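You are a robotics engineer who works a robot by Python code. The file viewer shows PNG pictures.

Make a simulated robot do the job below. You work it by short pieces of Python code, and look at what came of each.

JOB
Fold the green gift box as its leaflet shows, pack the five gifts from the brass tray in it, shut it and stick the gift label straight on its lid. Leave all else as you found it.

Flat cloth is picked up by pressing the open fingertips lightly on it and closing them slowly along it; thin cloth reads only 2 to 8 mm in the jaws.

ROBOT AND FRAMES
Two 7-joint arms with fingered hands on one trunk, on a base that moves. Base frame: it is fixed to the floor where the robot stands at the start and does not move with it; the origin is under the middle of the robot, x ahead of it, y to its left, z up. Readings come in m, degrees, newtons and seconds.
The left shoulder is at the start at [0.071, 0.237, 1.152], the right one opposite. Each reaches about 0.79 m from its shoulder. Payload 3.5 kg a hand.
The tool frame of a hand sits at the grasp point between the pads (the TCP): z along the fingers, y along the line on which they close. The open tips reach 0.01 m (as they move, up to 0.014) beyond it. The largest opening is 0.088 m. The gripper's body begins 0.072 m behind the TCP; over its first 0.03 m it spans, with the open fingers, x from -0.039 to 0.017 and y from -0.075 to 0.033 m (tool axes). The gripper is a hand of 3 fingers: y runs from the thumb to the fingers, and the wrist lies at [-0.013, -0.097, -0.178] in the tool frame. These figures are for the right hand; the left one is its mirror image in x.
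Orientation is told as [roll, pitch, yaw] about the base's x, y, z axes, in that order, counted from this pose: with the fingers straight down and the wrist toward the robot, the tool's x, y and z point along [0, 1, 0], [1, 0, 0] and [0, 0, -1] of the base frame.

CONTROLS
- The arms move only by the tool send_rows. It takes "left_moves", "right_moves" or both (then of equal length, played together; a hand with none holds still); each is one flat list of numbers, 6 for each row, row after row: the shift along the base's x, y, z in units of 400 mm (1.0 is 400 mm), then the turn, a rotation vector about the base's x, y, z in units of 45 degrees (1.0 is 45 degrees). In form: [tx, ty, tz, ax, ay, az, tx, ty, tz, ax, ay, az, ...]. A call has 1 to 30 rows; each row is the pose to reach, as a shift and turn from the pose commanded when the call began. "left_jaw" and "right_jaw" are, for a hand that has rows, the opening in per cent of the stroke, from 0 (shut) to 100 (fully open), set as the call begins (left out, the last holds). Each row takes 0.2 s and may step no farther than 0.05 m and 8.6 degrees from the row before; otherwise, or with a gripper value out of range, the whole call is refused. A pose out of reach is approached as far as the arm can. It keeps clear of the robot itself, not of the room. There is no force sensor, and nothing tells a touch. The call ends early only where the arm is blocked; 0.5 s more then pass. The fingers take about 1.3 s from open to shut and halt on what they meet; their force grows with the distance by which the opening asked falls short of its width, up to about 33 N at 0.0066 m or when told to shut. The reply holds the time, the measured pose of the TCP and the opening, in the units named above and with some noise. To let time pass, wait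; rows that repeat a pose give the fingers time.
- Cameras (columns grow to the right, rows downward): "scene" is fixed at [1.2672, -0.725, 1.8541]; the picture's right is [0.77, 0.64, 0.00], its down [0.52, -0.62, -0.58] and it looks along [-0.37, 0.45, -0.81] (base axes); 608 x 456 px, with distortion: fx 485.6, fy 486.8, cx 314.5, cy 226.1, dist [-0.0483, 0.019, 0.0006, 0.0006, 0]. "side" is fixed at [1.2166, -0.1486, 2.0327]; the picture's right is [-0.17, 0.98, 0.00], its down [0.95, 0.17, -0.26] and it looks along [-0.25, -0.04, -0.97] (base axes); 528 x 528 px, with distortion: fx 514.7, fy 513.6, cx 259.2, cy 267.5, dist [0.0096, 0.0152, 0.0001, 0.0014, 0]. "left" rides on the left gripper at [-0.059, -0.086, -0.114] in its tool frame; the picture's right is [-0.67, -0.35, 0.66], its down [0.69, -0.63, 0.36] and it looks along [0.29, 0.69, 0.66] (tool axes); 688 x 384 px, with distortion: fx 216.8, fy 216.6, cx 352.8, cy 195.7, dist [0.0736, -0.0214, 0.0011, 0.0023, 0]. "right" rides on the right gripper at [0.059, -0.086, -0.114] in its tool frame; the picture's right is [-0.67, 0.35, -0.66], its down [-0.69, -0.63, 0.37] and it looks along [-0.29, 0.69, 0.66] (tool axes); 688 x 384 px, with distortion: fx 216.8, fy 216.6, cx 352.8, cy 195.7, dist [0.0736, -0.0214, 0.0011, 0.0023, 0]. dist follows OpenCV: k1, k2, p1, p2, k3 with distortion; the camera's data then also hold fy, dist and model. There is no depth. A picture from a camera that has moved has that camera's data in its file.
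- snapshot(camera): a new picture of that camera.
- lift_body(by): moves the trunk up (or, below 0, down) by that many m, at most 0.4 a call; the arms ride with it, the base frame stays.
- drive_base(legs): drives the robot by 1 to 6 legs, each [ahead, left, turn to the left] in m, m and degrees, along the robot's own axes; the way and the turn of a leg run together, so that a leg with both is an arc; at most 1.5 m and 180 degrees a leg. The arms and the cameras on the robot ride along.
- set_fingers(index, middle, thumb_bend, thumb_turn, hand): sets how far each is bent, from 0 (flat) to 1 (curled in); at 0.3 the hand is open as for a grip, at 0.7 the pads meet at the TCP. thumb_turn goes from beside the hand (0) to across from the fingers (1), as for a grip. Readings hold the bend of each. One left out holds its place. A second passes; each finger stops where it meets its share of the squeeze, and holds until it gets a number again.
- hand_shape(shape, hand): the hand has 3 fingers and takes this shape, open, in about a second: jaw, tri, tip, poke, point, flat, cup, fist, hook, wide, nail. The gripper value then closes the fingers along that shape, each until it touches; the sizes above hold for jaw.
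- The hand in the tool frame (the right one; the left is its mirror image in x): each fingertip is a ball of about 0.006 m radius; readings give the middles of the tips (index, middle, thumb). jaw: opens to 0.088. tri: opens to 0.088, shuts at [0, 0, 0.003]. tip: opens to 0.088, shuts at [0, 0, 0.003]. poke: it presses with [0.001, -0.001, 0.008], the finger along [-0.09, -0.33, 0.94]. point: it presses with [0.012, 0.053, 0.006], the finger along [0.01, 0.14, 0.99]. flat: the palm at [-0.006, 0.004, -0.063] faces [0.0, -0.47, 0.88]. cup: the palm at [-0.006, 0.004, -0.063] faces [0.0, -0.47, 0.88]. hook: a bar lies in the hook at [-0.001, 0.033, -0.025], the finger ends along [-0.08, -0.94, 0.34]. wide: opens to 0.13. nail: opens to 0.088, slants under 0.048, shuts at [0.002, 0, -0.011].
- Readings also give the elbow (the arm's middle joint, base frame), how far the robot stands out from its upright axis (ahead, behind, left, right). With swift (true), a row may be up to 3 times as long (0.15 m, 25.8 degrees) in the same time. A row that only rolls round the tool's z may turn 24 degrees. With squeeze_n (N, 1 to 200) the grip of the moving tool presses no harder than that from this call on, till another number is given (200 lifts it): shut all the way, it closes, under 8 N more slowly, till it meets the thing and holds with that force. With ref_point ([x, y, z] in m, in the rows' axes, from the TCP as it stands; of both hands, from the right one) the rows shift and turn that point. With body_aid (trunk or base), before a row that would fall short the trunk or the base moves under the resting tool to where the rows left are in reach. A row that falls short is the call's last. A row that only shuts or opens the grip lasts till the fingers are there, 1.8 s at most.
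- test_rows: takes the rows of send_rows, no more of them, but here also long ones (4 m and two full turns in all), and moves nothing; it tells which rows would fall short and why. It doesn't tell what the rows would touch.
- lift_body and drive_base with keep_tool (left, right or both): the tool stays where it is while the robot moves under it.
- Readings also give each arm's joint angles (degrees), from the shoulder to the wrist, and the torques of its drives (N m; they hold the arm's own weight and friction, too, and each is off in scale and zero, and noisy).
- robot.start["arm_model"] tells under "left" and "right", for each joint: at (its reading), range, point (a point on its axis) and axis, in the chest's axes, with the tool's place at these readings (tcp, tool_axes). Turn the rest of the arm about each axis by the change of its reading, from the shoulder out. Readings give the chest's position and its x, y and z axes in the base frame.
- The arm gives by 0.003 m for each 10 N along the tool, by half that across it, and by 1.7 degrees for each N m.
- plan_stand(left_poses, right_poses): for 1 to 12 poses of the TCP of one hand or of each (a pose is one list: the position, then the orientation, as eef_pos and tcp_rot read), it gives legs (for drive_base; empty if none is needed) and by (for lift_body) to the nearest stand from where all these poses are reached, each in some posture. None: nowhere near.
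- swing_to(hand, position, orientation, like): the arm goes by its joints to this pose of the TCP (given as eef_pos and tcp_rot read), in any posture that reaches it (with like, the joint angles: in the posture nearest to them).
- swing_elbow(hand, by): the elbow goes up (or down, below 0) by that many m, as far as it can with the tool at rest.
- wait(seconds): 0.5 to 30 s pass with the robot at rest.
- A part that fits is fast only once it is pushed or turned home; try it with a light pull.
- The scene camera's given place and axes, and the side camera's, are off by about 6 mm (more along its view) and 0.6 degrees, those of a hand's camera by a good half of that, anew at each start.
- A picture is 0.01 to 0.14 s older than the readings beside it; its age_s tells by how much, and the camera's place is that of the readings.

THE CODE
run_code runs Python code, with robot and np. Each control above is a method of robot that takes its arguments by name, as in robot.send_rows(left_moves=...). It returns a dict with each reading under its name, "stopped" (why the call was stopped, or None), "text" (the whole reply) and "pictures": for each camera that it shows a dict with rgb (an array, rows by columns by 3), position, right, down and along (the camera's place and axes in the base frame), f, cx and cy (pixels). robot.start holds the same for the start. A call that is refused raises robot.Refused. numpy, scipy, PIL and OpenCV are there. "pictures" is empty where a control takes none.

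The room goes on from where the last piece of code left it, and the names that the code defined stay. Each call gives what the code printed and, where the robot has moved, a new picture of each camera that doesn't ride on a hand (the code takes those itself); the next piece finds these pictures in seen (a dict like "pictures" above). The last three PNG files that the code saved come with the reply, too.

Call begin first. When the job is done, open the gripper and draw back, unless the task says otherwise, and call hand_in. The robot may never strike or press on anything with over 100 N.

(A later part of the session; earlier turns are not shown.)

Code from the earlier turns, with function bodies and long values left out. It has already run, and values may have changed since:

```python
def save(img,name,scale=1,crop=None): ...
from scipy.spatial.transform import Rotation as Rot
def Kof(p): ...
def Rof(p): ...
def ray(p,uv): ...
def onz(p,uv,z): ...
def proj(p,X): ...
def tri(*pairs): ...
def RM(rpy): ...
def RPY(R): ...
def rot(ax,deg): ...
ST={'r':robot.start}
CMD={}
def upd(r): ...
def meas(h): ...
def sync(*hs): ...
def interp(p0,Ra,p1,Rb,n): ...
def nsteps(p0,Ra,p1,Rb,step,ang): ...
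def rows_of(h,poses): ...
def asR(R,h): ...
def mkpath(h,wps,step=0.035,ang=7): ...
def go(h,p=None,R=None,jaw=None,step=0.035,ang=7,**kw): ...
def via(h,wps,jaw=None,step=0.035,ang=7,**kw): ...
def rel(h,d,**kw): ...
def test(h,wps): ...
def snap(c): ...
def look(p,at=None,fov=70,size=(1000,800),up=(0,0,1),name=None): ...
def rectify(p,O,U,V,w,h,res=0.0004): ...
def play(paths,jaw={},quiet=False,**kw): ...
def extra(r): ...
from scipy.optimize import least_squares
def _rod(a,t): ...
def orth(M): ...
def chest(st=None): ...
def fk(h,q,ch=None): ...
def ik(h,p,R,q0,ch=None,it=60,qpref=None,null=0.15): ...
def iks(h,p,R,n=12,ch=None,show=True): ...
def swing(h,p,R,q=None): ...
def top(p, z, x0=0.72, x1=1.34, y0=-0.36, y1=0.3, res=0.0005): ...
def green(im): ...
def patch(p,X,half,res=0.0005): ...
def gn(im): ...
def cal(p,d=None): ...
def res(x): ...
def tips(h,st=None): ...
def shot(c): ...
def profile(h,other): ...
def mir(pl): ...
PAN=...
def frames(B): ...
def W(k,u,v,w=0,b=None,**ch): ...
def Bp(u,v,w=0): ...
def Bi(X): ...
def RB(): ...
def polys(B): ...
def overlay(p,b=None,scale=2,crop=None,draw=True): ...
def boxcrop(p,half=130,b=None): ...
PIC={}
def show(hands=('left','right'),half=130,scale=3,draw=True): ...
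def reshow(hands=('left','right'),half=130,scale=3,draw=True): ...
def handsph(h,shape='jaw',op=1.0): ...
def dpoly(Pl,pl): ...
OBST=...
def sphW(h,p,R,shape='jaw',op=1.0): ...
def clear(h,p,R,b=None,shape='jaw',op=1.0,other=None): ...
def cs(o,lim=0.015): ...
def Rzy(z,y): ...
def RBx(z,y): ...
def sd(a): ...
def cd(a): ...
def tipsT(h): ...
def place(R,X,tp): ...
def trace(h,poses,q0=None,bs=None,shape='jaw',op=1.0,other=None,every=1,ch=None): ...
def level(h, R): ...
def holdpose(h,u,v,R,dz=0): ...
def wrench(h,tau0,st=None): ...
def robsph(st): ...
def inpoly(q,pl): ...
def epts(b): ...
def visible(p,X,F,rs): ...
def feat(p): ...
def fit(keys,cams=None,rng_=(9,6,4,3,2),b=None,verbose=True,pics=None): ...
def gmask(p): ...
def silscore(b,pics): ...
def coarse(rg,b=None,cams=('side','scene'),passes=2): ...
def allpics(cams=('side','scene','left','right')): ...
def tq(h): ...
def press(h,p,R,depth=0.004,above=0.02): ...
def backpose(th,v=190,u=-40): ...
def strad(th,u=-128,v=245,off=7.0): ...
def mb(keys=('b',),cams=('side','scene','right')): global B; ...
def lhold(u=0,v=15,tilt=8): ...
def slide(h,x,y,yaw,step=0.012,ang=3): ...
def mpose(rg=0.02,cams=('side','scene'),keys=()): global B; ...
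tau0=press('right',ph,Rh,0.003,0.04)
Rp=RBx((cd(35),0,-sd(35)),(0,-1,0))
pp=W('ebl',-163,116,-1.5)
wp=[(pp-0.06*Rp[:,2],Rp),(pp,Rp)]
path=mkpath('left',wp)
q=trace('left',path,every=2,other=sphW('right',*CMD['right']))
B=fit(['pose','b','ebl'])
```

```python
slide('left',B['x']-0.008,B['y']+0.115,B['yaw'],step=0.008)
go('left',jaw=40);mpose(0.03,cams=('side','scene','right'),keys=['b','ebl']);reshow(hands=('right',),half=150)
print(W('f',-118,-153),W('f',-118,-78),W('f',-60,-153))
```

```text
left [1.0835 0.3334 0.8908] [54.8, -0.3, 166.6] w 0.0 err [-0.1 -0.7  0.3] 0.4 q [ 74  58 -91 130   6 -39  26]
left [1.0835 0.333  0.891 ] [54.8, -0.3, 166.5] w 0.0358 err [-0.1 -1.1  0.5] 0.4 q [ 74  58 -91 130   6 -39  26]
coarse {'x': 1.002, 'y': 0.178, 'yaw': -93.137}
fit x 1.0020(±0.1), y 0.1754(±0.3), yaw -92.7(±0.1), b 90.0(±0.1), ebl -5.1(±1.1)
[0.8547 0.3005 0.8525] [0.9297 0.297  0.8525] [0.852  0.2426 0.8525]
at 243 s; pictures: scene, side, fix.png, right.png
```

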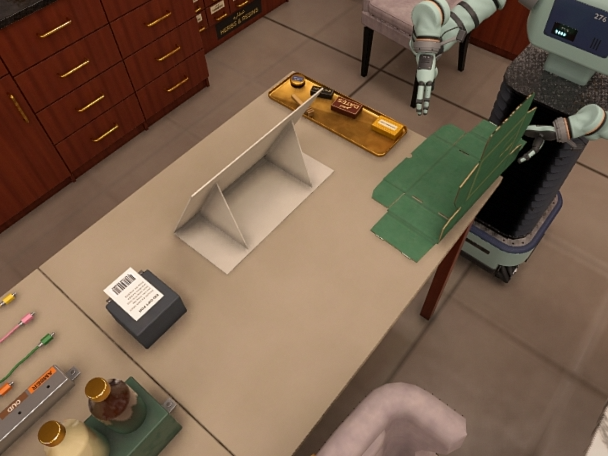

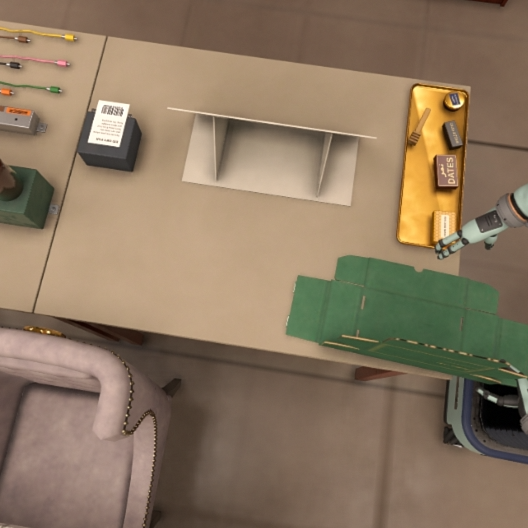

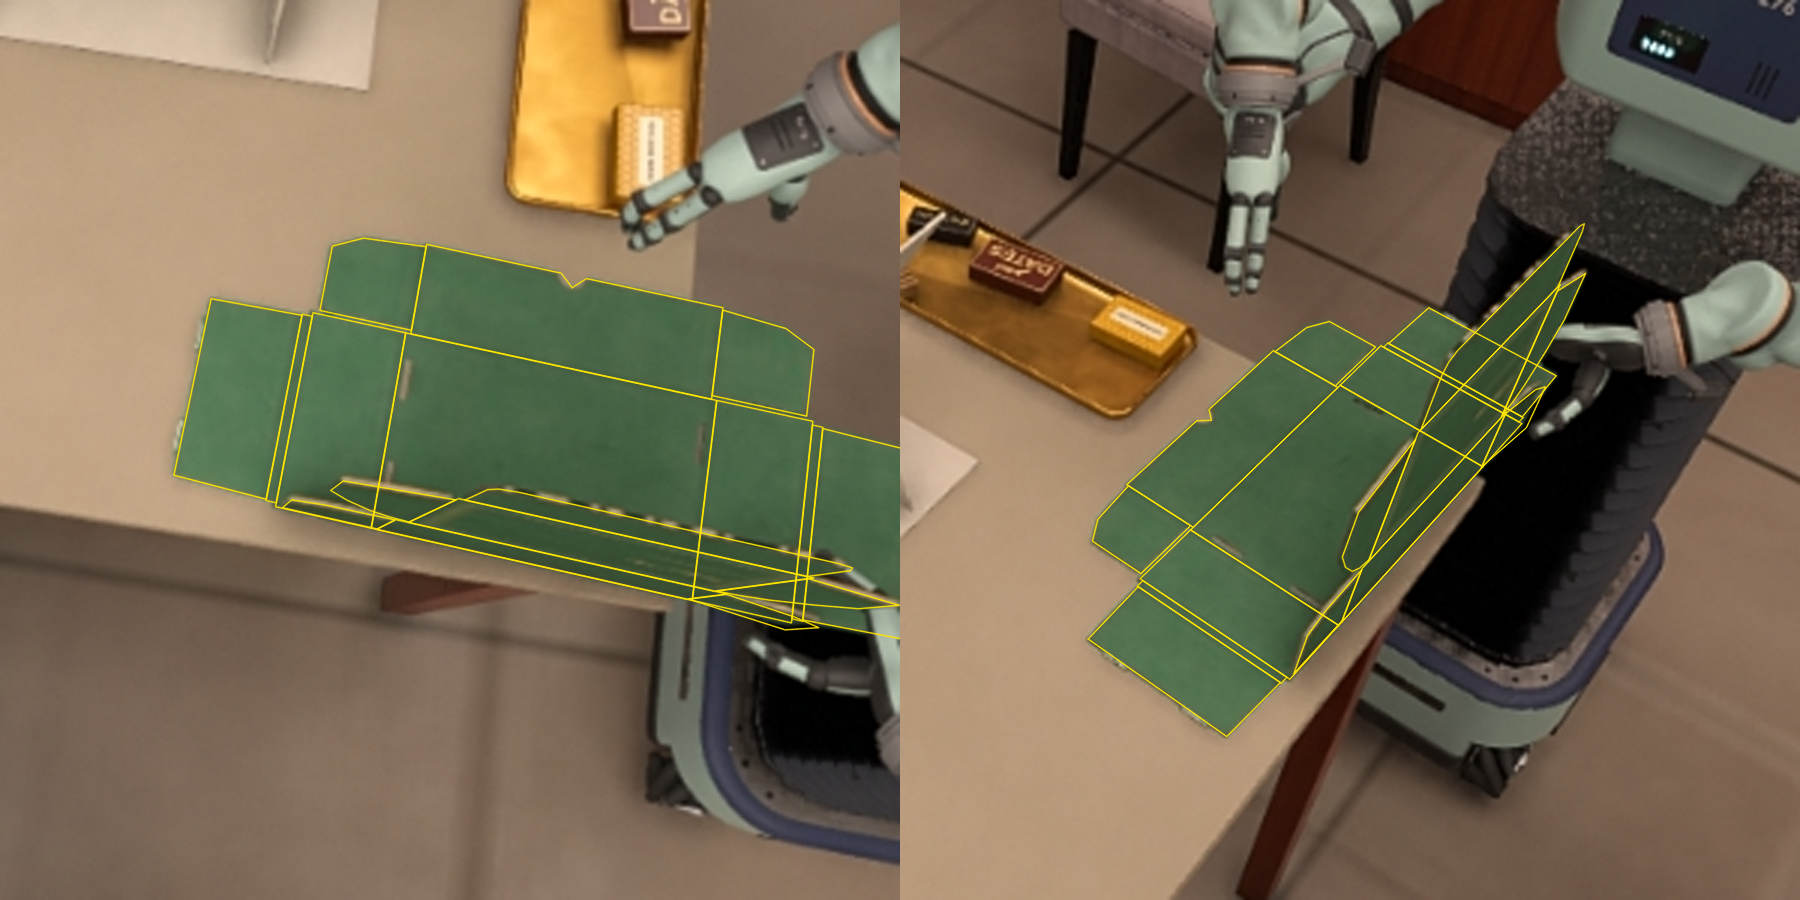

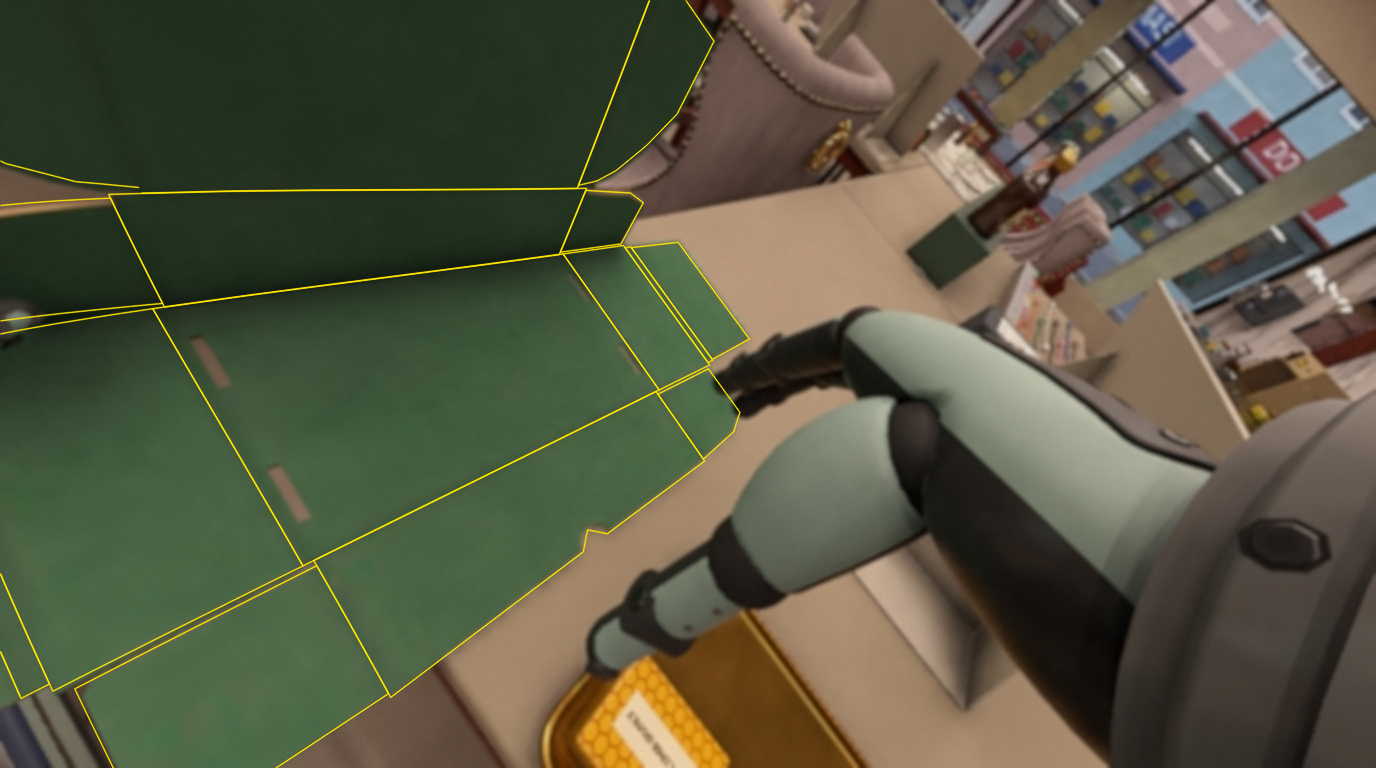

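```python
B['ebl']=0;B['b']=89.5
def dists(h,p,R,F,shape,op,other,tip,skip,rtip=0.02):
    X,r=sphW(h,p,R,shape,op);near=np.linalg.norm(X-tip,axis=1);o=[]
    for k in PAN:
        Pl=(X-F[k][1])@F[k][0];Pl[:,2]+=0.0015
        d=dpoly(Pl,PAN[k][3])-r-0.0015
        o.append(d)
    for k,(lo,hi) in OBST.items():
        dd=np.maximum(np.array(lo)-X,X-np.array(hi));o.append(np.linalg.norm(np.maximum(0,dd),axis=1)+np.minimum(dd.max(1),0)-r)
    if other is not None: o.append((np.linalg.norm(X[:,None]-other[0],axis=-1)-other[1]).min(1)-r)
    return np.array(o),near
def plan(h,Xs,bs,Rs,tp,shape='jaw',op=0.0,other=None,margin=0.022,wg=0.01,ws=0.01):
    # Xs: places of the tool point tp; Rs: guessed orientations
    out=[];prev=np.zeros(3);tp=np.array(tp,float)
    for X,b,Rg in zip(Xs,bs,Rs):
        F=frames(b)
        def f(x):
            R=Rot.from_rotvec(x).as_matrix()@Rg;d,near=dists(h,X-R@tp,R,F,shape,op,other,X,None)
            m=np.minimum(margin,np.maximum(0,near-0.022)*0.25)
            pen=np.maximum(0,m-d)*(near>0.018)
            return np.r_[np.sqrt((pen**2).sum(0)+1e-14),wg*x,ws*(x-prev)]
        s=least_squares(f,prev,max_nfev=25,diff_step=None,x_scale=0.2);prev=s.x
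        R=Rot.from_rotvec(s.x).as_matrix()@Rg;out.append((X-R@tp,R))
    return out
def rep(h,ps,bs,shape='jaw',op=0.0,other=None,q0=None,tp=None):
    q=np.array(ST['r'][h+'_joint angles'] if q0 is None else q0,float)
    for i,((p,R),b) in enumerate(zip(ps,bs)):
        q,e,pts=ik(h,p,R,q,None,it=25,null=0.05);Rb=RB().T@R
        print(i,'z',np.round(Rb[:,2],2),'y',np.round(Rb[:,1],2),np.round(q).astype(int),'e%.3f'%e if e>0.001 else '','elb',np.round(pts[3],2),cs(clear(h,p,R,b,shape,op,other),0.01))
    return q
def dense(ps,step=0.01,ang=5):
    o=[ps[0]]
    for a,b in zip(ps[:-1],ps[1:]): o+=interp(*a,*b,nsteps(*a,*b,step,ang))
    return o
def tst(h,wps): print(robot.test_rows(**{h+'_moves':rows_of(h,wps)})['text'].split('\n'+h+' fingertips')[0])
go('right',jaw=0,quiet=True,squeeze_n=20);print(ST['r']['right_fingertips'])
go('left',CMD['left'][0]-0.05*CMD['left'][1][:,2],jaw=100)
pl_,Rl=lhold(-30,-5,6);print(cs(clear('left',pl_,Rl,dict(B,f=118)),0.03))
wpl=[(CMD['left'][0]+[-0.03,0,0.06],CMD['left'][1]),(pl_+[0,0.12,0.09],Rl),(pl_+[0,0,0.03],Rl)]
trace('left',mkpath('left',wpl),every=3,other=sphW('right',*CMD['right'],op=0));tst('left',wpl)
OL=sphW('left',pl_,Rl)
ths=[0,15,30,45,60,75,90,105,118];us=[-112,-112,-110,-100,-80,-60,-50,-50,-50]
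bs=[dict(B,f=t) for t in ths];Xs=[W('f',u,-141,-9.5,b=b) for u,b in zip(us,bs)]
Rs=[RBx((cd(a)*cd(y),cd(a)*sd(y),sd(a)),(0,1,0.0)) for a,y in zip([30,25,15,0,-10,-20,-25,-30,-35],[15,15,20,25,30,35,40,45,45])]
PF=plan('right',Xs,bs,Rs,(-0.006,0.003,0.003),other=OL);rep('right',PF,bs,other=OL,q0=[46,34,-71,61,-90,-64,80])
```

```text
[[0.0045, 0.0004, 0.0027], [-0.0076, 0.0028, 0.0019], [-0.0018, -0.0017, 0.0009]]
left [1.095  0.372  0.9202] [54.8, -0.3, 166.5] w 0.0882 err [ 1.8 -2.   1.1] 0.4 q [ 74  63 -91 140  10 -46  27]
{'base': -1, 'f': 9, 'table': 2}
0 [1.078 0.374 0.949] [ 74  61 -83 141  23 -52  21] e0.012 elb [1.49 0.47 1.12] {}
3 [1.054 0.368 0.976] [ 63  48 -64 141  40 -76  24] e0.005 elb [1.45 0.46 1.05] {}
6 [1.041 0.359 0.97 ] [  54   31  -55  137   44 -101   39] e0.000 elb [1.39 0.47 0.98] {}
9 [1.028 0.35  0.965] [  48   15  -48  130   44 -121   52] e0.000 elb [1.32 0.49 0.93] {}
12 [1.015 0.341 0.96 ] [  41   -4  -40  121   34 -133   57] e0.000 elb [1.23 0.54 0.9 ] {}
15 [1.002 0.332 0.954] [  40  -17  -33  110   26 -139   68] e0.000 elb [1.17 0.56 0.91] {}
18 [0.994 0.296 0.936] [  48  -15  -28   98   31 -140   84] e0.000 elb [1.17 0.53 0.93] {}
21 [0.994 0.206 0.891] [  61   -3  -34   75   35 -113   81] e0.000 elb [1.21 0.47 0.97] {}
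every row is in reach
0 z [0.84 0.22 0.5 ] y [-0.19  0.97 -0.11] [  38   55  -81   85 -105  -76   86]  elb [0.6  0.57 0.98] {'f': 0, 'efl': 1, 'table': 1}
1 z [0.88 0.23 0.42] y [-0.21  0.97 -0.1 ] [  39   60  -81   93 -103  -69   85]  elb [0.58 0.57 1.  ] {'f': -1, 'efl': 0, 'table': 2}
2 z [0.87 0.38 0.33] y [-0.35  0.93 -0.13] [  46   66  -86   97 -109  -63   94]  elb [0.57 0.56 1.04] {'f': -1, 'efl': 1}
3 z [0.82 0.54 0.19] y [-0.53  0.84 -0.1 ] [  57   69  -93   96 -117  -62  113]  elb [0.57 0.54 1.08] {'f': -1, 'efl': 2}
4 z [ 0.77  0.63 -0.03] y [-0.58  0.72  0.37] [  63   65  -98   89 -112  -74  152]  elb [0.59 0.51 1.09] {'f': 0, 'efl': 6}
5 z [ 0.64  0.64 -0.42] y [-0.49  0.77  0.41] [  88   65 -120   92 -112  -63  169] e0.007 elb [0.61 0.48 1.17] {'f': 0}
6 z [ 0.43  0.71 -0.56] y [-0.29  0.69  0.66] [  97   56 -135   85  -96  -77  169] e0.145 elb [0.66 0.44 1.19] {'f': -1}
7 z [ 0.19  0.69 -0.7 ] y [-0.25  0.72  0.65] [ 106   47 -144   79  -96  -84  169] e0.264 elb [0.71 0.42 1.22] {'f': 1}
8 z [ 0.1   0.65 -0.75] y [-0.25  0.75  0.61] [ 109   44 -144   78  -97  -83  169] e0.311 elb [0.73 0.42 1.23] {'f': 1}
at 248 s; pictures: scene, side
```

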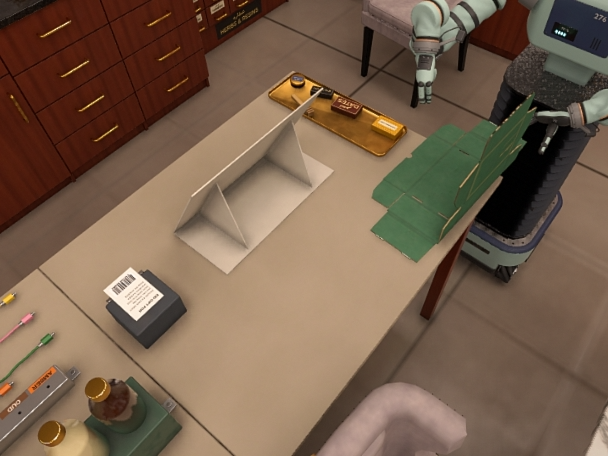

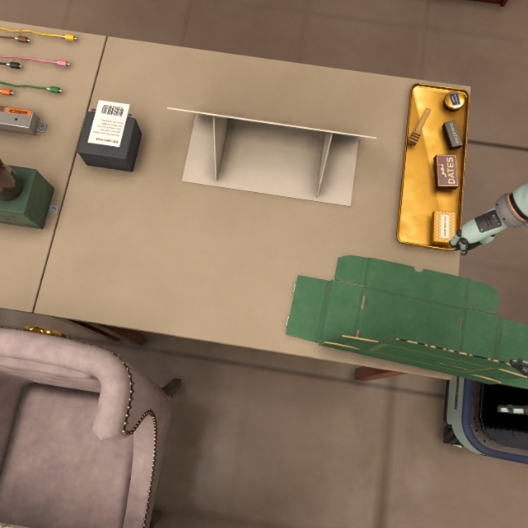

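```python
Rs=[RBx((cd(a)*cd(y),cd(a)*sd(y),sd(a)),(0,1,0.0)) for a,y in zip([30,25,15,5,-10,-20,-28,-32,-35],[15,15,15,18,20,22,25,25,25])]
PF=plan('right',Xs,bs,Rs,(-0.006,0.003,0.003),other=OL,margin=0.012,wg=0.02);rep('right',PF,bs,other=OL,q0=[46,34,-71,61,-90,-64,80])
wpl=[((1.0,0.34,0.94),CMD['left'][1]),(pl_+[0,0.06,0.06],Rl),(pl_+[0,0,0.03],Rl)]
trace('left',mkpath('left',wpl),every=3,other=sphW('right',*CMD['right'],op=0));tst('left',wpl)
p0,Ra=PF[0]
wpr=[((0.80,0.33,1.0),None),(p0+[-0.06,0.07,0.08],Ra),(p0+[-0.06,0.05,-0.03],Ra),(p0+[0,0.01,-0.02],Ra)]
trace('right',mkpath('right',wpr),every=3,op=0,other=OL);tst('right',[(p,CMD['right'][1] if R is None else R) for p,R in wpr]+PF)
```

```text
0 z [0.84 0.22 0.5 ] y [-0.19  0.97 -0.11] [  38   55  -81   85 -105  -76   86]  elb [0.6  0.57 0.98] {'f': 0, 'efl': 1, 'table': 1}
1 z [0.88 0.23 0.42] y [-0.21  0.97 -0.1 ] [  39   60  -81   93 -103  -69   85]  elb [0.58 0.57 1.  ] {'f': -1, 'efl': 0, 'table': 2}
2 z [0.88 0.32 0.36] y [-0.29  0.95 -0.12] [  43   65  -83   98 -106  -63   89]  elb [0.57 0.57 1.03] {'f': -1, 'efl': 0}
3 z [0.84 0.48 0.25] y [-0.46  0.88 -0.12] [  53   68  -90   97 -114  -61  105]  elb [0.57 0.55 1.07] {'f': -1, 'efl': 2}
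4 z [ 0.77  0.63 -0.02] y [-0.62  0.76  0.2 ] [  66   67 -100   90 -117  -68  144]  elb [0.59 0.51 1.1 ] {'f': -1, 'efl': 5}
5 z [ 0.74  0.6  -0.3 ] y [-0.55  0.8   0.25] [  81   68 -111   94 -117  -55  155]  elb [0.6  0.49 1.15] {'f': 0}
6 z [ 0.61  0.68 -0.4 ] y [-0.48  0.72  0.51] [  90   60 -125   87 -103  -71  169] e0.033 elb [0.64 0.46 1.16] {'f': -1, 'hand': 10}
7 z [ 0.2   0.7  -0.69] y [-0.48  0.68  0.55] [ 106   44 -144   74  -99  -89  169] e0.257 elb [0.72 0.42 1.21] {'f': 1, 'hand': 9}
8 z [ 0.2   0.44 -0.87] y [-0.23  0.89  0.39] [ 119   44 -144   90 -102  -61  169] e0.293 elb [0.74 0.43 1.27] {'f': 1, 'hand': 8}
0 [1.062 0.363 0.926] [ 72  56 -84 137  20 -51  20] e0.000 elb [1.47 0.46 1.1 ] {}
3 [1.    0.335 0.939] [ 65  39 -69 127  34 -64  14] e0.000 elb [1.41 0.44 1.03] {}
6 [0.998 0.321 0.935] [ 55  27 -58 123  34 -83  25] e0.000 elb [1.37 0.47 0.97] {}
9 [0.997 0.307 0.932] [ 49  15 -50 118  33 -99  37] e0.000 elb [1.31 0.49 0.93] {}
12 [0.996 0.294 0.928] [  46    3  -43  110   30 -112   49] e0.000 elb [1.26 0.51 0.92] {}
15 [0.995 0.28  0.924] [  47   -5  -36  101   29 -122   64] e0.000 elb [1.22 0.52 0.92] {}
18 [0.994 0.266 0.921] [  52  -11  -29   91   32 -131   83] e0.000 elb [1.19 0.51 0.94] {}
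20 [0.994 0.206 0.891] [  61   -3  -33   75   35 -113   81] e0.000 elb [1.21 0.47 0.97] {}
every row is in reach
0 [0.838 0.248 1.022] [  49   48   -9  109   99 -113   61] e0.000 elb [0.63 0.51 1.02] {}
3 [0.8  0.33 1.  ] [ 34  78 -13 126 101 -81  57] e0.000 elb [0.53 0.61 1.1 ] {}
6 [0.8   0.335 0.988] [ 27  83 -15 137  76 -68  53] e0.000 elb [0.52 0.63 1.11] {}
9 [0.801 0.339 0.976] [ 14  77 -12 141  48 -64  45] e0.041 elb [0.53 0.66 1.07] {}
12 [0.801 0.344 0.964] [  0  66 -10 141  21 -52  26] e0.066 elb [0.54 0.71 1.01] {}
15 [0.802 0.349 0.952] [-10  55 -11 141  -8 -28   8] e0.007 elb [0.57 0.77 0.97] {}
18 [0.802 0.354 0.94 ] [-16  42  -7 132 -31   3 -11] e0.000 elb [0.62 0.81 0.93] {}
21 [0.802 0.358 0.929] [-16  34  -3 120 -36  33 -41] e0.000 elb [0.65 0.81 0.91] {}
24 [0.803 0.363 0.917] [-11  38  -6 108 -36  55 -70] e0.000 elb [0.63 0.78 0.91] {}
27 [0.803 0.348 0.834] [ -3  35 -15  88 -34  67 -86] e0.000 elb [0.65 0.75 0.89] {}
30 [0.843 0.316 0.813] [  4  32 -21  81 -31  65 -90] e0.000 elb [0.67 0.71 0.88] {}
31 [0.863 0.303 0.817] [  7  30 -22  80 -31  62 -89] e0.000 elb [0.67 0.7  0.88] {'table': 11}
right hand would fall short: row 2 (row 2: joint 4 at its end (1 is at the shoulder); short by 0.064 m and 104.0 degrees; another posture of the arm reaches the last pose; with body_aid the robot looks for a place from which the rows are in reach)
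at 248 s; pictures: scene, side
```

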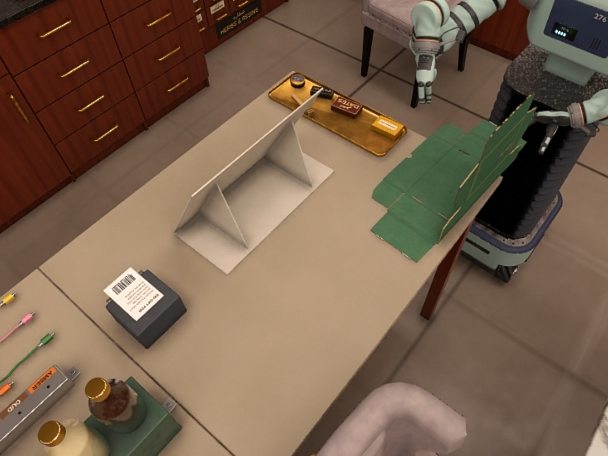

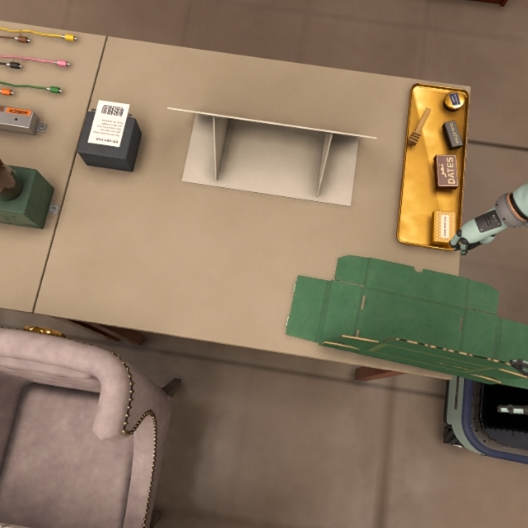

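```python
r=via('left',wpl);print(ST['r']['left_elbow'])
tauL=press('left',pl_,Rl,0.0045,0.02)
def swingcheck(h,q1,op=1.0,shape='jaw',other=None,n=9):
    q0=np.array(ST['r'][h+'_joint angles'])
    for s in np.linspace(0,1,n):
        p,R,pts,_=fk(h,q0+(q1-q0)*s);print(round(s,2),np.round(p,2),'elb',np.round(pts[3],2),'wr',np.round(pts[5],2),cs(clear(h,p,R,None,shape,op,other),0.06))
pS=np.array([0.79,0.30,1.0])
o=iks('right',pS,Ra,14)
q1,e,_=ik('right',pS,Ra,[-5,45,-10,115,-36,45,-60]);print(q1,e);swingcheck('right',q1,0,other=OL)
rep('right',PF,bs,other=OL,q0=[7,30,-22,80,-31,62,-89]);
```

```text
left [0.9929 0.2056 0.8917] [6.0, -1.5, -92.6] w 0.0882 err [-0.8 -0.1  0.9] 0.2 q [  75   12  -58   76   59 -108  100]
[1.2566, 0.4207, 1.0408]
press left [  2.3   2.9 -11.3] [0.8598 0.8601 0.8589]
   [  1  50  -6 111 -21  42 -61] margin 33 elbow [0.59 0.72 0.94] (from now)
   [  31   84  -61  112 -107  -63   92] margin 32 elbow [0.53 0.63 1.1 ] 
   [  14   -4   38  112  129  -97 -153] margin 19 elbow [0.82 0.66 0.85] 
[  0.4456  48.1767  -4.9776 110.7258 -25.1442  42.1692 -58.1798] 2.866870528353714e-16
0.0 [0.85 0.22 1.03] elb [0.7  0.48 0.99] wr [0.78 0.3  1.2 ] {}
0.12 [0.83 0.2  1.01] elb [0.69 0.5  0.97] wr [0.76 0.3  1.16] {}
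0.25 [0.8  0.17 0.99] elb [0.67 0.53 0.95] wr [0.74 0.31 1.12] {}
0.38 [0.77 0.15 0.98] elb [0.65 0.56 0.94] wr [0.73 0.32 1.09] {}
0.5 [0.74 0.15 0.99] elb [0.64 0.59 0.93] wr [0.71 0.34 1.05] {}
0.62 [0.72 0.16 1.01] elb [0.62 0.62 0.93] wr [0.7  0.36 1.02] {'tray': 50}
0.75 [0.73 0.19 1.02] elb [0.61 0.66 0.93] wr [0.69 0.39 0.99] {'tray': 36}
0.88 [0.75 0.24 1.02] elb [0.6  0.69 0.93] wr [0.67 0.41 0.96] {'table': 59, 'tray': 41}
1.0 [0.79 0.3  1.  ] elb [0.59 0.72 0.94] wr [0.66 0.44 0.93] {}
0 z [0.84 0.22 0.5 ] y [-0.19  0.97 -0.11] [  7  31 -22  84 -29  58 -86]  elb [0.67 0.69 0.88] {'f': 0, 'efl': 1, 'table': 1}
1 z [0.88 0.23 0.42] y [-0.21  0.97 -0.1 ] [  6  35 -22  92 -26  49 -77]  elb [0.65 0.7  0.89] {'f': -1, 'efl': 0, 'table': 2}
2 z [0.88 0.32 0.36] y [-0.29  0.95 -0.12] [  8  42 -25  96 -26  44 -68]  elb [0.62 0.69 0.91] {'f': -1, 'efl': 0}
3 z [0.84 0.48 0.25] y [-0.46  0.88 -0.12] [ 16  51 -31  95 -26  47 -57]  elb [0.6  0.65 0.94] {'f': -1, 'efl': 2}
4 z [ 0.77  0.63 -0.02] y [-0.62  0.76  0.2 ] [ 30  56 -41  89 -23  56 -32]  elb [0.59 0.59 0.98] {'f': -1, 'efl': 5}
5 z [ 0.74  0.6  -0.3 ] y [-0.55  0.8   0.25] [ 41  63 -51  94 -23  43  -7]  elb [0.58 0.56 1.03] {'f': 0}
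6 z [ 0.61  0.68 -0.4 ] y [-0.48  0.72  0.51] [ 46  59 -54  86 -20  51   5]  elb [0.59 0.54 1.03] {'f': -1, 'hand': 10}
7 z [ 0.2   0.7  -0.69] y [-0.48  0.68  0.55] [ 67  54 -71  70 -34  76  26]  elb [0.64 0.47 1.08] {'f': 1, 'hand': 9}
8 z [ 0.2   0.44 -0.87] y [-0.23  0.89  0.39] [ 75  60 -79  84 -37  50  61]  elb [0.63 0.47 1.12] {'f': 1, 'hand': 8}
at 255 s; pictures: scene, side
```

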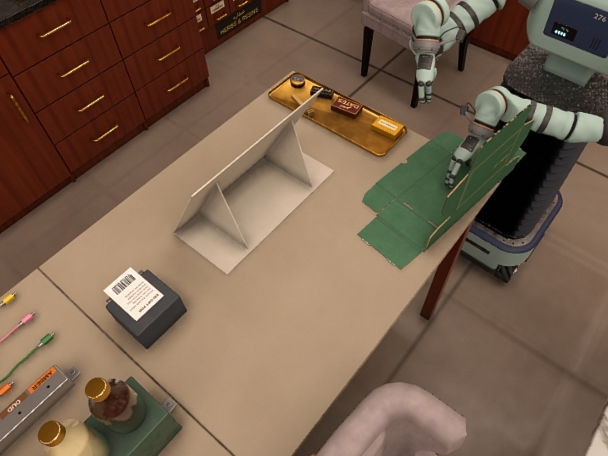

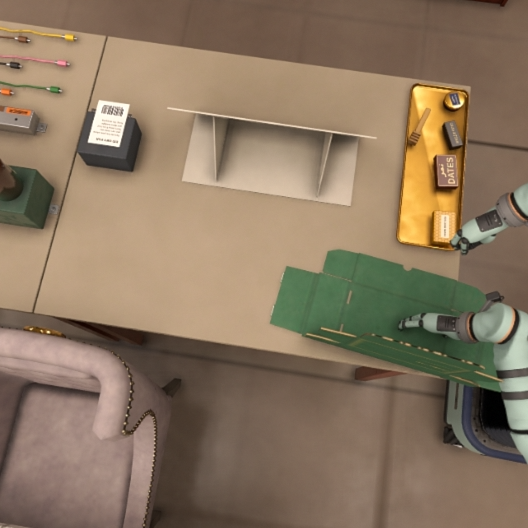

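```python
B['y']-=0.03
mpose(0.03,cams=('side','scene','right'),keys=['b','dl','lid']);reshow(hands=('right',),half=150)
def armsph(h,q,ch=None):
    _,_,pts,_=fk(h,q,ch)
    return np.vstack([np.linspace(pts[5],pts[3],10),np.linspace(pts[3],pts[1],8)]),np.r_[np.linspace(0.048,0.045,10),np.full(8,0.055)]
def armclear(h,q,b=None):
    X,r=armsph(h,q);F=frames(b or B);o={}
    for k in PAN: o['A'+k]=(dpoly((X-F[k][1])@F[k][0],PAN[k][3])-r).min()
    for k,(lo,hi) in OBST.items(): o['A'+k]=(np.linalg.norm(np.maximum(0,np.maximum(np.array(lo)-X,X-np.array(hi))),axis=1)-r).min()
    return o
print(cs(armclear('left',ST['r']['left_joint angles']),0.05),cs(clear('left',*meas('left')),0.05))
```

```text
coarse {'x': 1.003, 'y': 0.141, 'yaw': -96.772}
fit x 1.0030(±0.2), y 0.1379(±0.3), yaw -96.7(±0.1), b 82.3(±0.3), dl 4.5(±0.8), lid 9.9(±0.4)
{'Adl': 2} {'base': -2, 'sl': 3, 'table': 2}
at 255 s; pictures: fix.png, right.png
```

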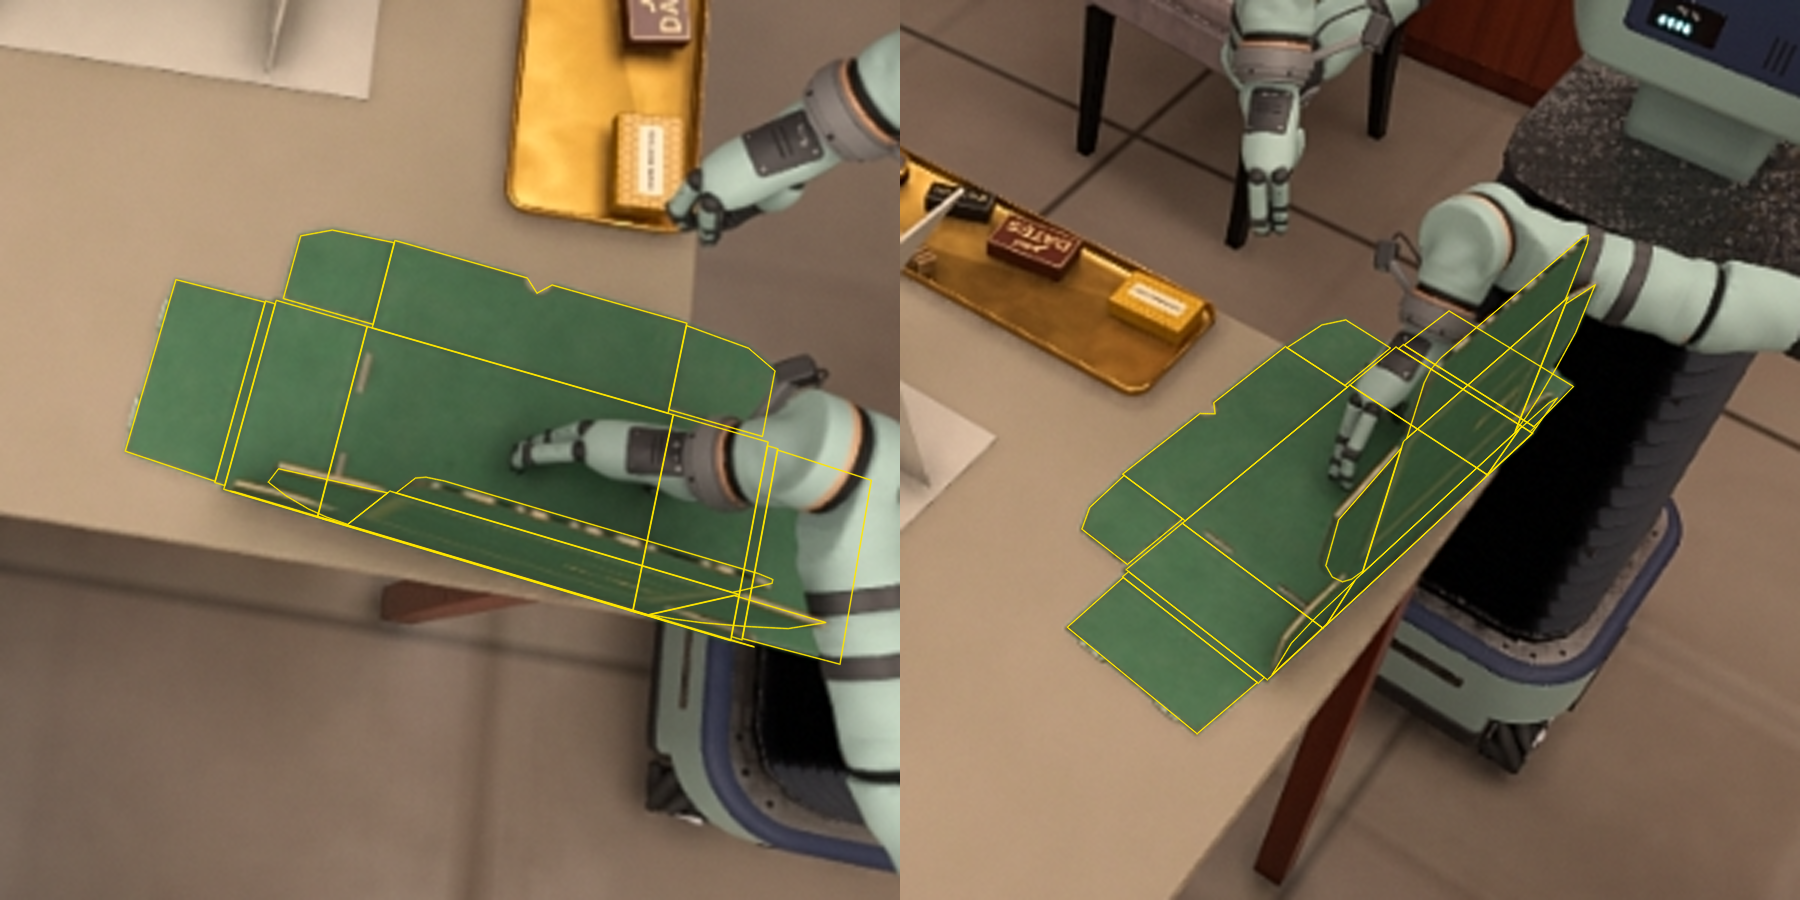

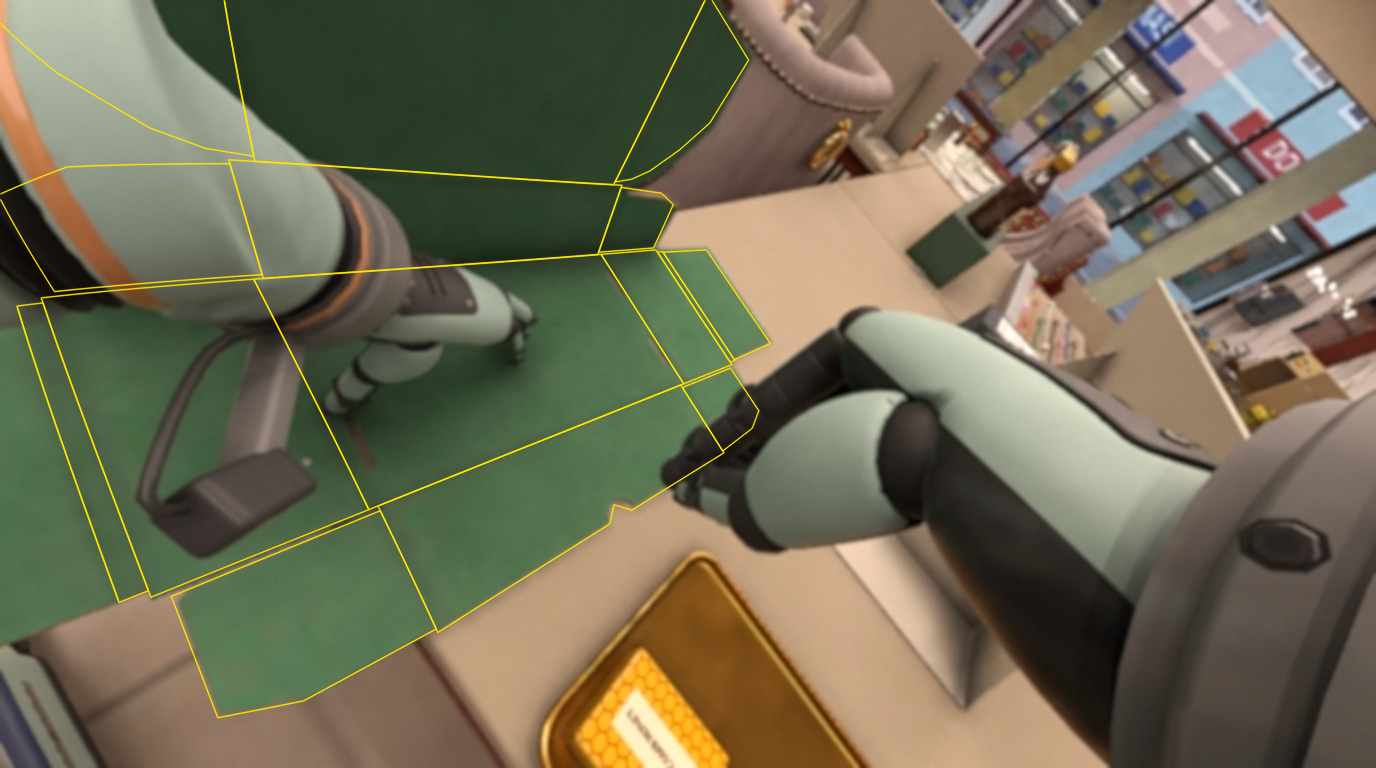

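```python
B.update(b=88.5,lid=0,dl=0)
def rep(h,ps,bs,shape='jaw',op=0.0,other=None,q0=None,every=1):
    q=np.array(ST['r'][h+'_joint angles'] if q0 is None else q0,float)
    if bs is None: bs=[B]*len(ps)
    for i,((p,R),b) in enumerate(zip(ps,bs)):
        q,e,pts=ik(h,p,R,q,None,it=25,null=0.02);Rb=RB().T@R
        if i%every==0 or i==len(ps)-1: print(i,'z',np.round(Rb[:,2],2),'y',np.round(Rb[:,1],2),np.round(q).astype(int),'e%.3f'%e if e>0.001 else '','elb',np.round(pts[3],2),cs(clear(h,p,R,b,shape,op,other),0.01),cs(armclear(h,q,b),0.04))
    return q
swing('right',pS,Ra,q1)
OL=sphW('left',*meas('left'))
ths=[0,10,20,30,45,60,75,90,105,115];us=[-136,-134,-125,-112,-100,-80,-60,-50,-50,-50]
bs=[dict(B,f=t) for t in ths];Xs=[W('f',u,-140,-9.5,b=b) for u,b in zip(us,bs)];print(Xs[0])
Rs=[RBx((cd(a)*cd(y),cd(a)*sd(y),sd(a)),(0,1,0.0)) for a,y in zip([30,28,22,15,5,-10,-20,-28,-32,-35],[15,15,15,15,18,20,22,25,25,25])]
PF=plan('right',Xs,bs,Rs,(-0.006,0.003,0.003),other=OL,margin=0.012,wg=0.02)
p0,Ra=PF[0]
wpr=[(p0+[-0.06,0.06,0.08],Ra),(p0+[-0.06,0.05,-0.03],Ra),(p0+[0,0.01,-0.02],Ra)]
q=rep('right',mkpath('right',wpr),None,other=OL,every=2);rep('right',PF,bs,other=OL,q0=q);tst('right',wpr+PF)
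```

```text
Traceback (most recent call last):
  File "code46", line 10, in <module>
    swing('right',pS,Ra,q1)
    ~~~~~^^^^^^^^^^^^^^^^^^
  File "code13", line 4, in swing
    r=upd(robot.swing_to(hand=h,position=[float(x) for x in p],orientation=[float(x) for x in RPY(R)],**a))
          ~~~~~~~~~~~~~~^^^^^^^^^^^^^^^^^^^^^^^^^^^^^^^^^^^^^^^^^^^^^^^^^^^^^^^^^^^^^^^^^^^^^^^^^^^^^^^^^^
Refused: it found no way there; nothing moved
at 255 s; pictures: scene, side
```

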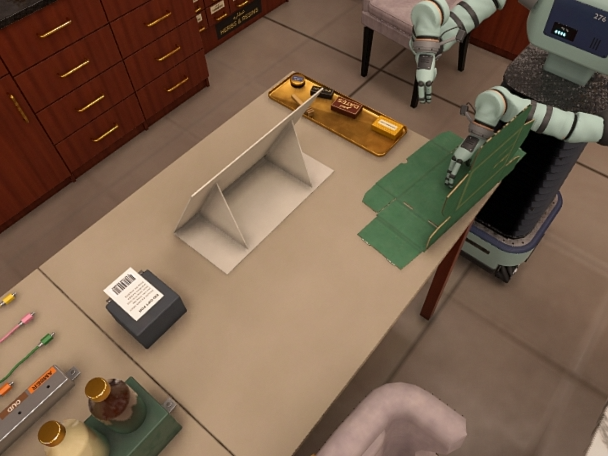

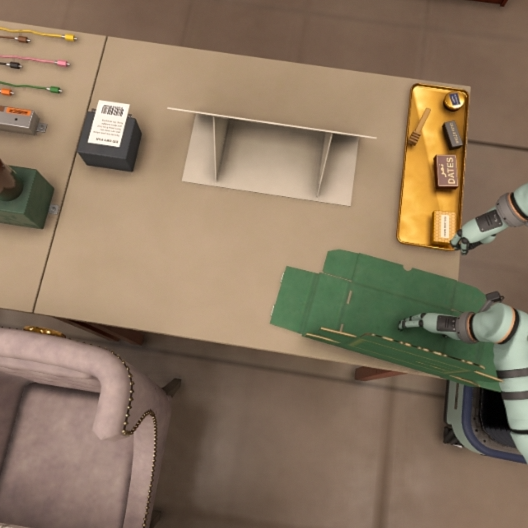

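```python
def jpath(h,q1,p1,R1,n=24,lift=0.0):
    q0=np.array(ST['r'][h+'_joint angles']);o=[]
    e0=CMD[h][0]-fk(h,q0)[0];e1=p1-fk(h,q1)[0]
    for s in np.arange(1,n+1)/n:
        p,R,_,_=fk(h,q0+(q1-q0)*s);o.append((p+e0*(1-s)+e1*s+[0,0,lift*np.sin(np.pi*s)],R))
    o[-1]=(p1,R1);return dense([CMD[h]]+o,0.04,7)[1:]
OL=sphW('left',*meas('left'))
path=jpath('right',q1,pS,Ra,lift=0.04);print(len(path));tst('right',path[:30])
ths=[0,10,20,30,45,60,75,90,105,115];us=[-136,-134,-125,-112,-100,-80,-60,-50,-50,-50]
bs=[dict(B,f=t) for t in ths];Xs=[W('f',u,-140,-9.5,b=b) for u,b in zip(us,bs)];print(Xs[0])
Rs=[RBx((cd(a)*cd(y),cd(a)*sd(y),sd(a)),(0,1,0.0)) for a,y in zip([30,28,22,15,5,-10,-20,-28,-32,-35],[15,15,15,15,18,20,22,25,25,25])]
PF=plan('right',Xs,bs,Rs,(-0.006,0.003,0.003),other=OL,margin=0.012,wg=0.02)
rep('right',PF,bs,other=OL,q0=[7,30,-22,80,-31,62,-89]);
```

```text
37
every row is in reach
[0.88   0.2893 0.843 ]
0 z [0.84 0.22 0.5 ] y [-0.19  0.97 -0.11] [  6  28 -21  86 -29  52 -87]  elb [0.69 0.7  0.87] {'efl': 0, 'table': -4} {}
1 z [0.85 0.23 0.47] y [-0.2   0.97 -0.11] [  6  29 -21  90 -27  48 -82]  elb [0.68 0.7  0.87] {'efl': -1, 'table': -5} {}
2 z [0.9  0.24 0.38] y [-0.22  0.97 -0.09] [  7  33 -22  95 -24  38 -72]  elb [0.66 0.7  0.88] {'f': 3, 'efl': -1, 'table': -6} {}
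3 z [0.86 0.42 0.29] y [-0.41  0.91 -0.1 ] [ 15  44 -29  93 -24  42 -62]  elb [0.62 0.66 0.92] {'f': -1, 'efl': 0, 'table': 0} {}
4 z [0.86 0.44 0.26] y [-0.4   0.9  -0.19] [ 18  47 -31  96 -25  35 -56]  elb [0.61 0.64 0.93] {'f': -1, 'efl': 2, 'table': 7} {}
5 z [0.89 0.44 0.15] y [-0.31  0.81 -0.5 ] [ 32  60 -47 106 -27   7 -39]  elb [0.58 0.59 1.  ] {'f': -1, 'efl': 5, 'tray': 7} {}
6 z [ 0.66  0.6  -0.46] y [-0.71  0.7  -0.1 ] [ 75  67 -87  90 -20  40  -7]  elb [0.6  0.49 1.13] {'f': -1} {}
7 z [ 0.62  0.56 -0.55] y [-0.61  0.79  0.1 ] [ 75  64 -86  88 -15  38   6]  elb [0.61 0.48 1.13] {'f': 0} {}
8 z [ 0.51  0.47 -0.72] y [-0.4   0.87  0.29] [ 80  63 -91  89 -10  32  28]  elb [0.62 0.47 1.14] {'f': 0} {}
9 z [ 0.49  0.5  -0.71] y [-0.4   0.85  0.33] [ 78  61 -88  87 -11  34  28]  elb [0.63 0.47 1.13] {'f': -1, 'hand': 10} {}
at 255 s; pictures: scene, side
```

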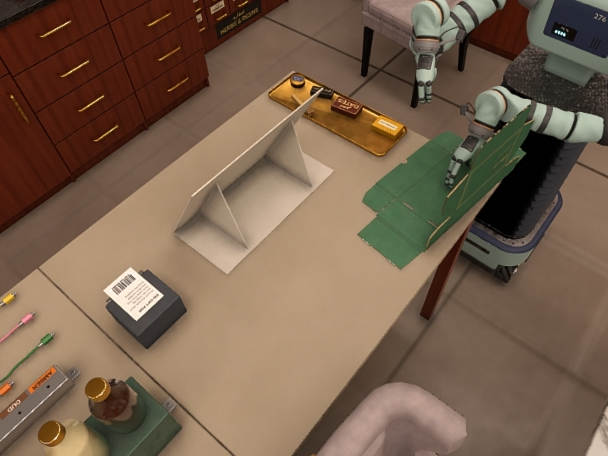

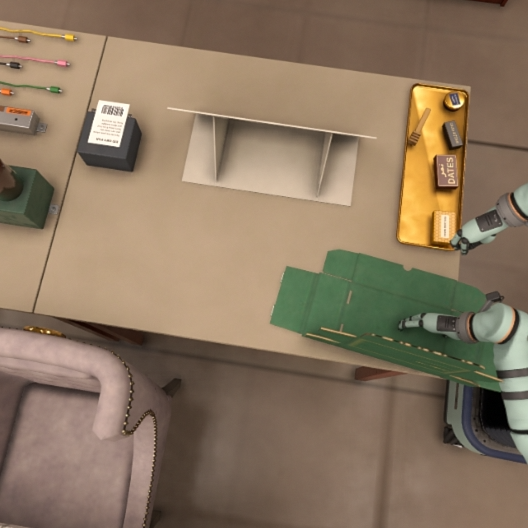

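```python
r=play({'right':path})
us=[-141,-140,-133,-118,-100,-80,-60,-50,-50,-50];Xs=[W('f',u,-140,-9.5,b=b) for u,b in zip(us,bs)]
PF=plan('right',Xs,bs,Rs,(-0.006,0.003,0.003),other=OL,margin=0.012,wg=0.03)
p0,Ra=PF[0]
wpr=[(p0+[-0.06,0.06,0.08],Ra),(p0+[-0.06,0.05,-0.03],Ra),(p0+[0,0.01,-0.02],Ra)]
q=rep('right',mkpath('right',wpr),None,other=OL,every=2);rep('right',PF,bs,other=OL,q0=q);tst('right',wpr+PF)
```

```text
right [0.7907 0.2991 0.9996] [-120.3, 6.3, 8.4] w 0.0 err [ 0.7 -0.9 -0.4] 0.3 q [  3  59 -15 111  -1  41 -78]
0 z [0.83 0.26 0.5 ] y [-0.24  0.96 -0.11] [ -1  55 -15 111  -5  42 -81]  elb [0.57 0.73 0.96] {} {}
2 z [0.84 0.22 0.5 ] y [-0.19  0.97 -0.11] [ -7  46 -17 110 -12  45 -87]  elb [0.6  0.76 0.93] {} {}
4 z [0.84 0.22 0.5 ] y [-0.19  0.97 -0.11] [ -4  40 -20  97 -18  54 -91]  elb [0.63 0.75 0.91] {} {}
6 z [0.84 0.22 0.5 ] y [-0.19  0.97 -0.11] [  0  35 -23  83 -24  65 -97]  elb [0.65 0.73 0.89] {} {}
8 z [0.84 0.22 0.5 ] y [-0.19  0.97 -0.11] [  4  31 -24  83 -24  58 -95]  elb [0.67 0.71 0.88] {} {}
9 z [0.84 0.22 0.5 ] y [-0.19  0.97 -0.11] [  6  29 -25  83 -24  55 -94]  elb [0.68 0.7  0.87] {} {}
0 z [0.84 0.22 0.5 ] y [-0.19  0.97 -0.11] [  7  30 -24  86 -23  51 -91]  elb [0.68 0.7  0.88] {'efl': 0, 'table': 1} {}
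1 z [0.85 0.23 0.47] y [-0.2   0.97 -0.11] [  6  31 -24  90 -22  47 -86]  elb [0.67 0.7  0.88] {'efl': -1, 'table': 1} {}
2 z [0.9  0.24 0.38] y [-0.22  0.97 -0.09] [  6  35 -25  96 -19  37 -76]  elb [0.65 0.7  0.89] {'efl': -1, 'table': -2} {}
3 z [0.88 0.32 0.35] y [-0.29  0.95 -0.12] [ 11  40 -27  95 -20  37 -71]  elb [0.63 0.67 0.9 ] {'f': -1, 'efl': -1, 'table': 1} {}
4 z [0.86 0.44 0.25] y [-0.42  0.9  -0.15] [ 19  48 -33  95 -20  36 -59]  elb [0.61 0.63 0.94] {'f': -1, 'efl': 1, 'table': 8} {}
5 z [ 0.75  0.63 -0.22] y [-0.55  0.77  0.32] [ 39  60 -52  90 -11  44 -20]  elb [0.58 0.57 1.01] {'f': -1, 'efl': 5, 'table': 8} {'Atable': 34, 'Atray': 16}
6 z [ 0.68  0.59 -0.43] y [-0.44  0.8   0.4 ] [ 50  62 -60  91  -9  36   1]  elb [0.59 0.54 1.05] {'f': 0, 'tray': 8} {'Atray': 27}
7 z [ 0.58  0.53 -0.63] y [-0.44  0.84  0.31] [ 68  64 -77  89 -16  34  22]  elb [0.6  0.5  1.11] {'f': 0, 'hand': 8} {}
8 z [ 0.52  0.48 -0.71] y [-0.37  0.87  0.32] [ 74  62 -83  89 -17  31  34]  elb [0.61 0.48 1.12] {'f': 0} {}
9 z [ 0.5   0.5  -0.71] y [-0.39  0.86  0.34] [ 74  60 -82  87 -18  33  34]  elb [0.62 0.48 1.12] {'f': -1, 'hand': 10} {}
every row is in reach
at 267 s; pictures: scene, side
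```

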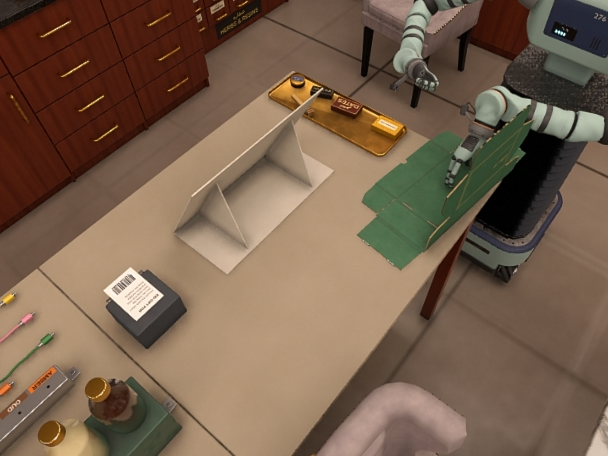

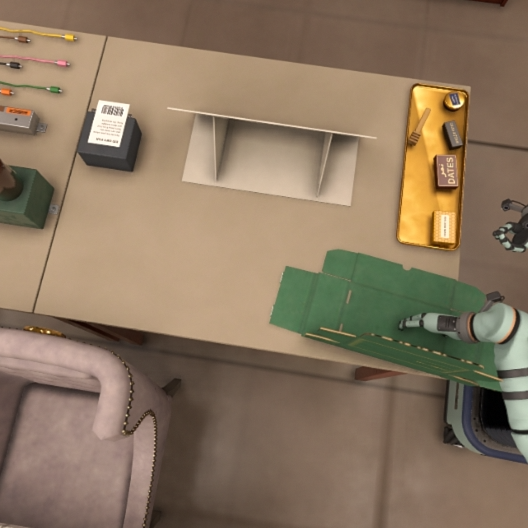

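```python
r=via('right',wpr,step=0.025)
if r['ok']:
    play({'right':dense([CMD['right']]+PF[:3],0.005)[1:]})
    B['f']=20;allpics();B=coarse({'f':15,'efl':20},cams=('side','scene','left'));B=fit(['pose','f','efl']);reshow(half=150)
```

```text
right [0.8765 0.3029 0.817 ] [-120.4, 6.6, 4.7] w 0.0 err [-0.3 -0.7  0.3] 0.3 q [  8  32 -30  83 -16  55 -99]
right [0.8756 0.2858 0.8567] [-112.2, 5.2, 6.2] w 0.0 err [-0.9 -0.6 -1.7] 0.2 q [  8  39 -29  96  -9  37 -85]
coarse {'f': 11.75, 'efl': 11.0}
fit x 1.0014(±0.1), y 0.1332(±0.3), yaw -95.8(±0.1), f 10.2(±0.5), efl 30.1(±3.2)
at 276 s; pictures: scene, side, fix.png, left.png, right.png
```

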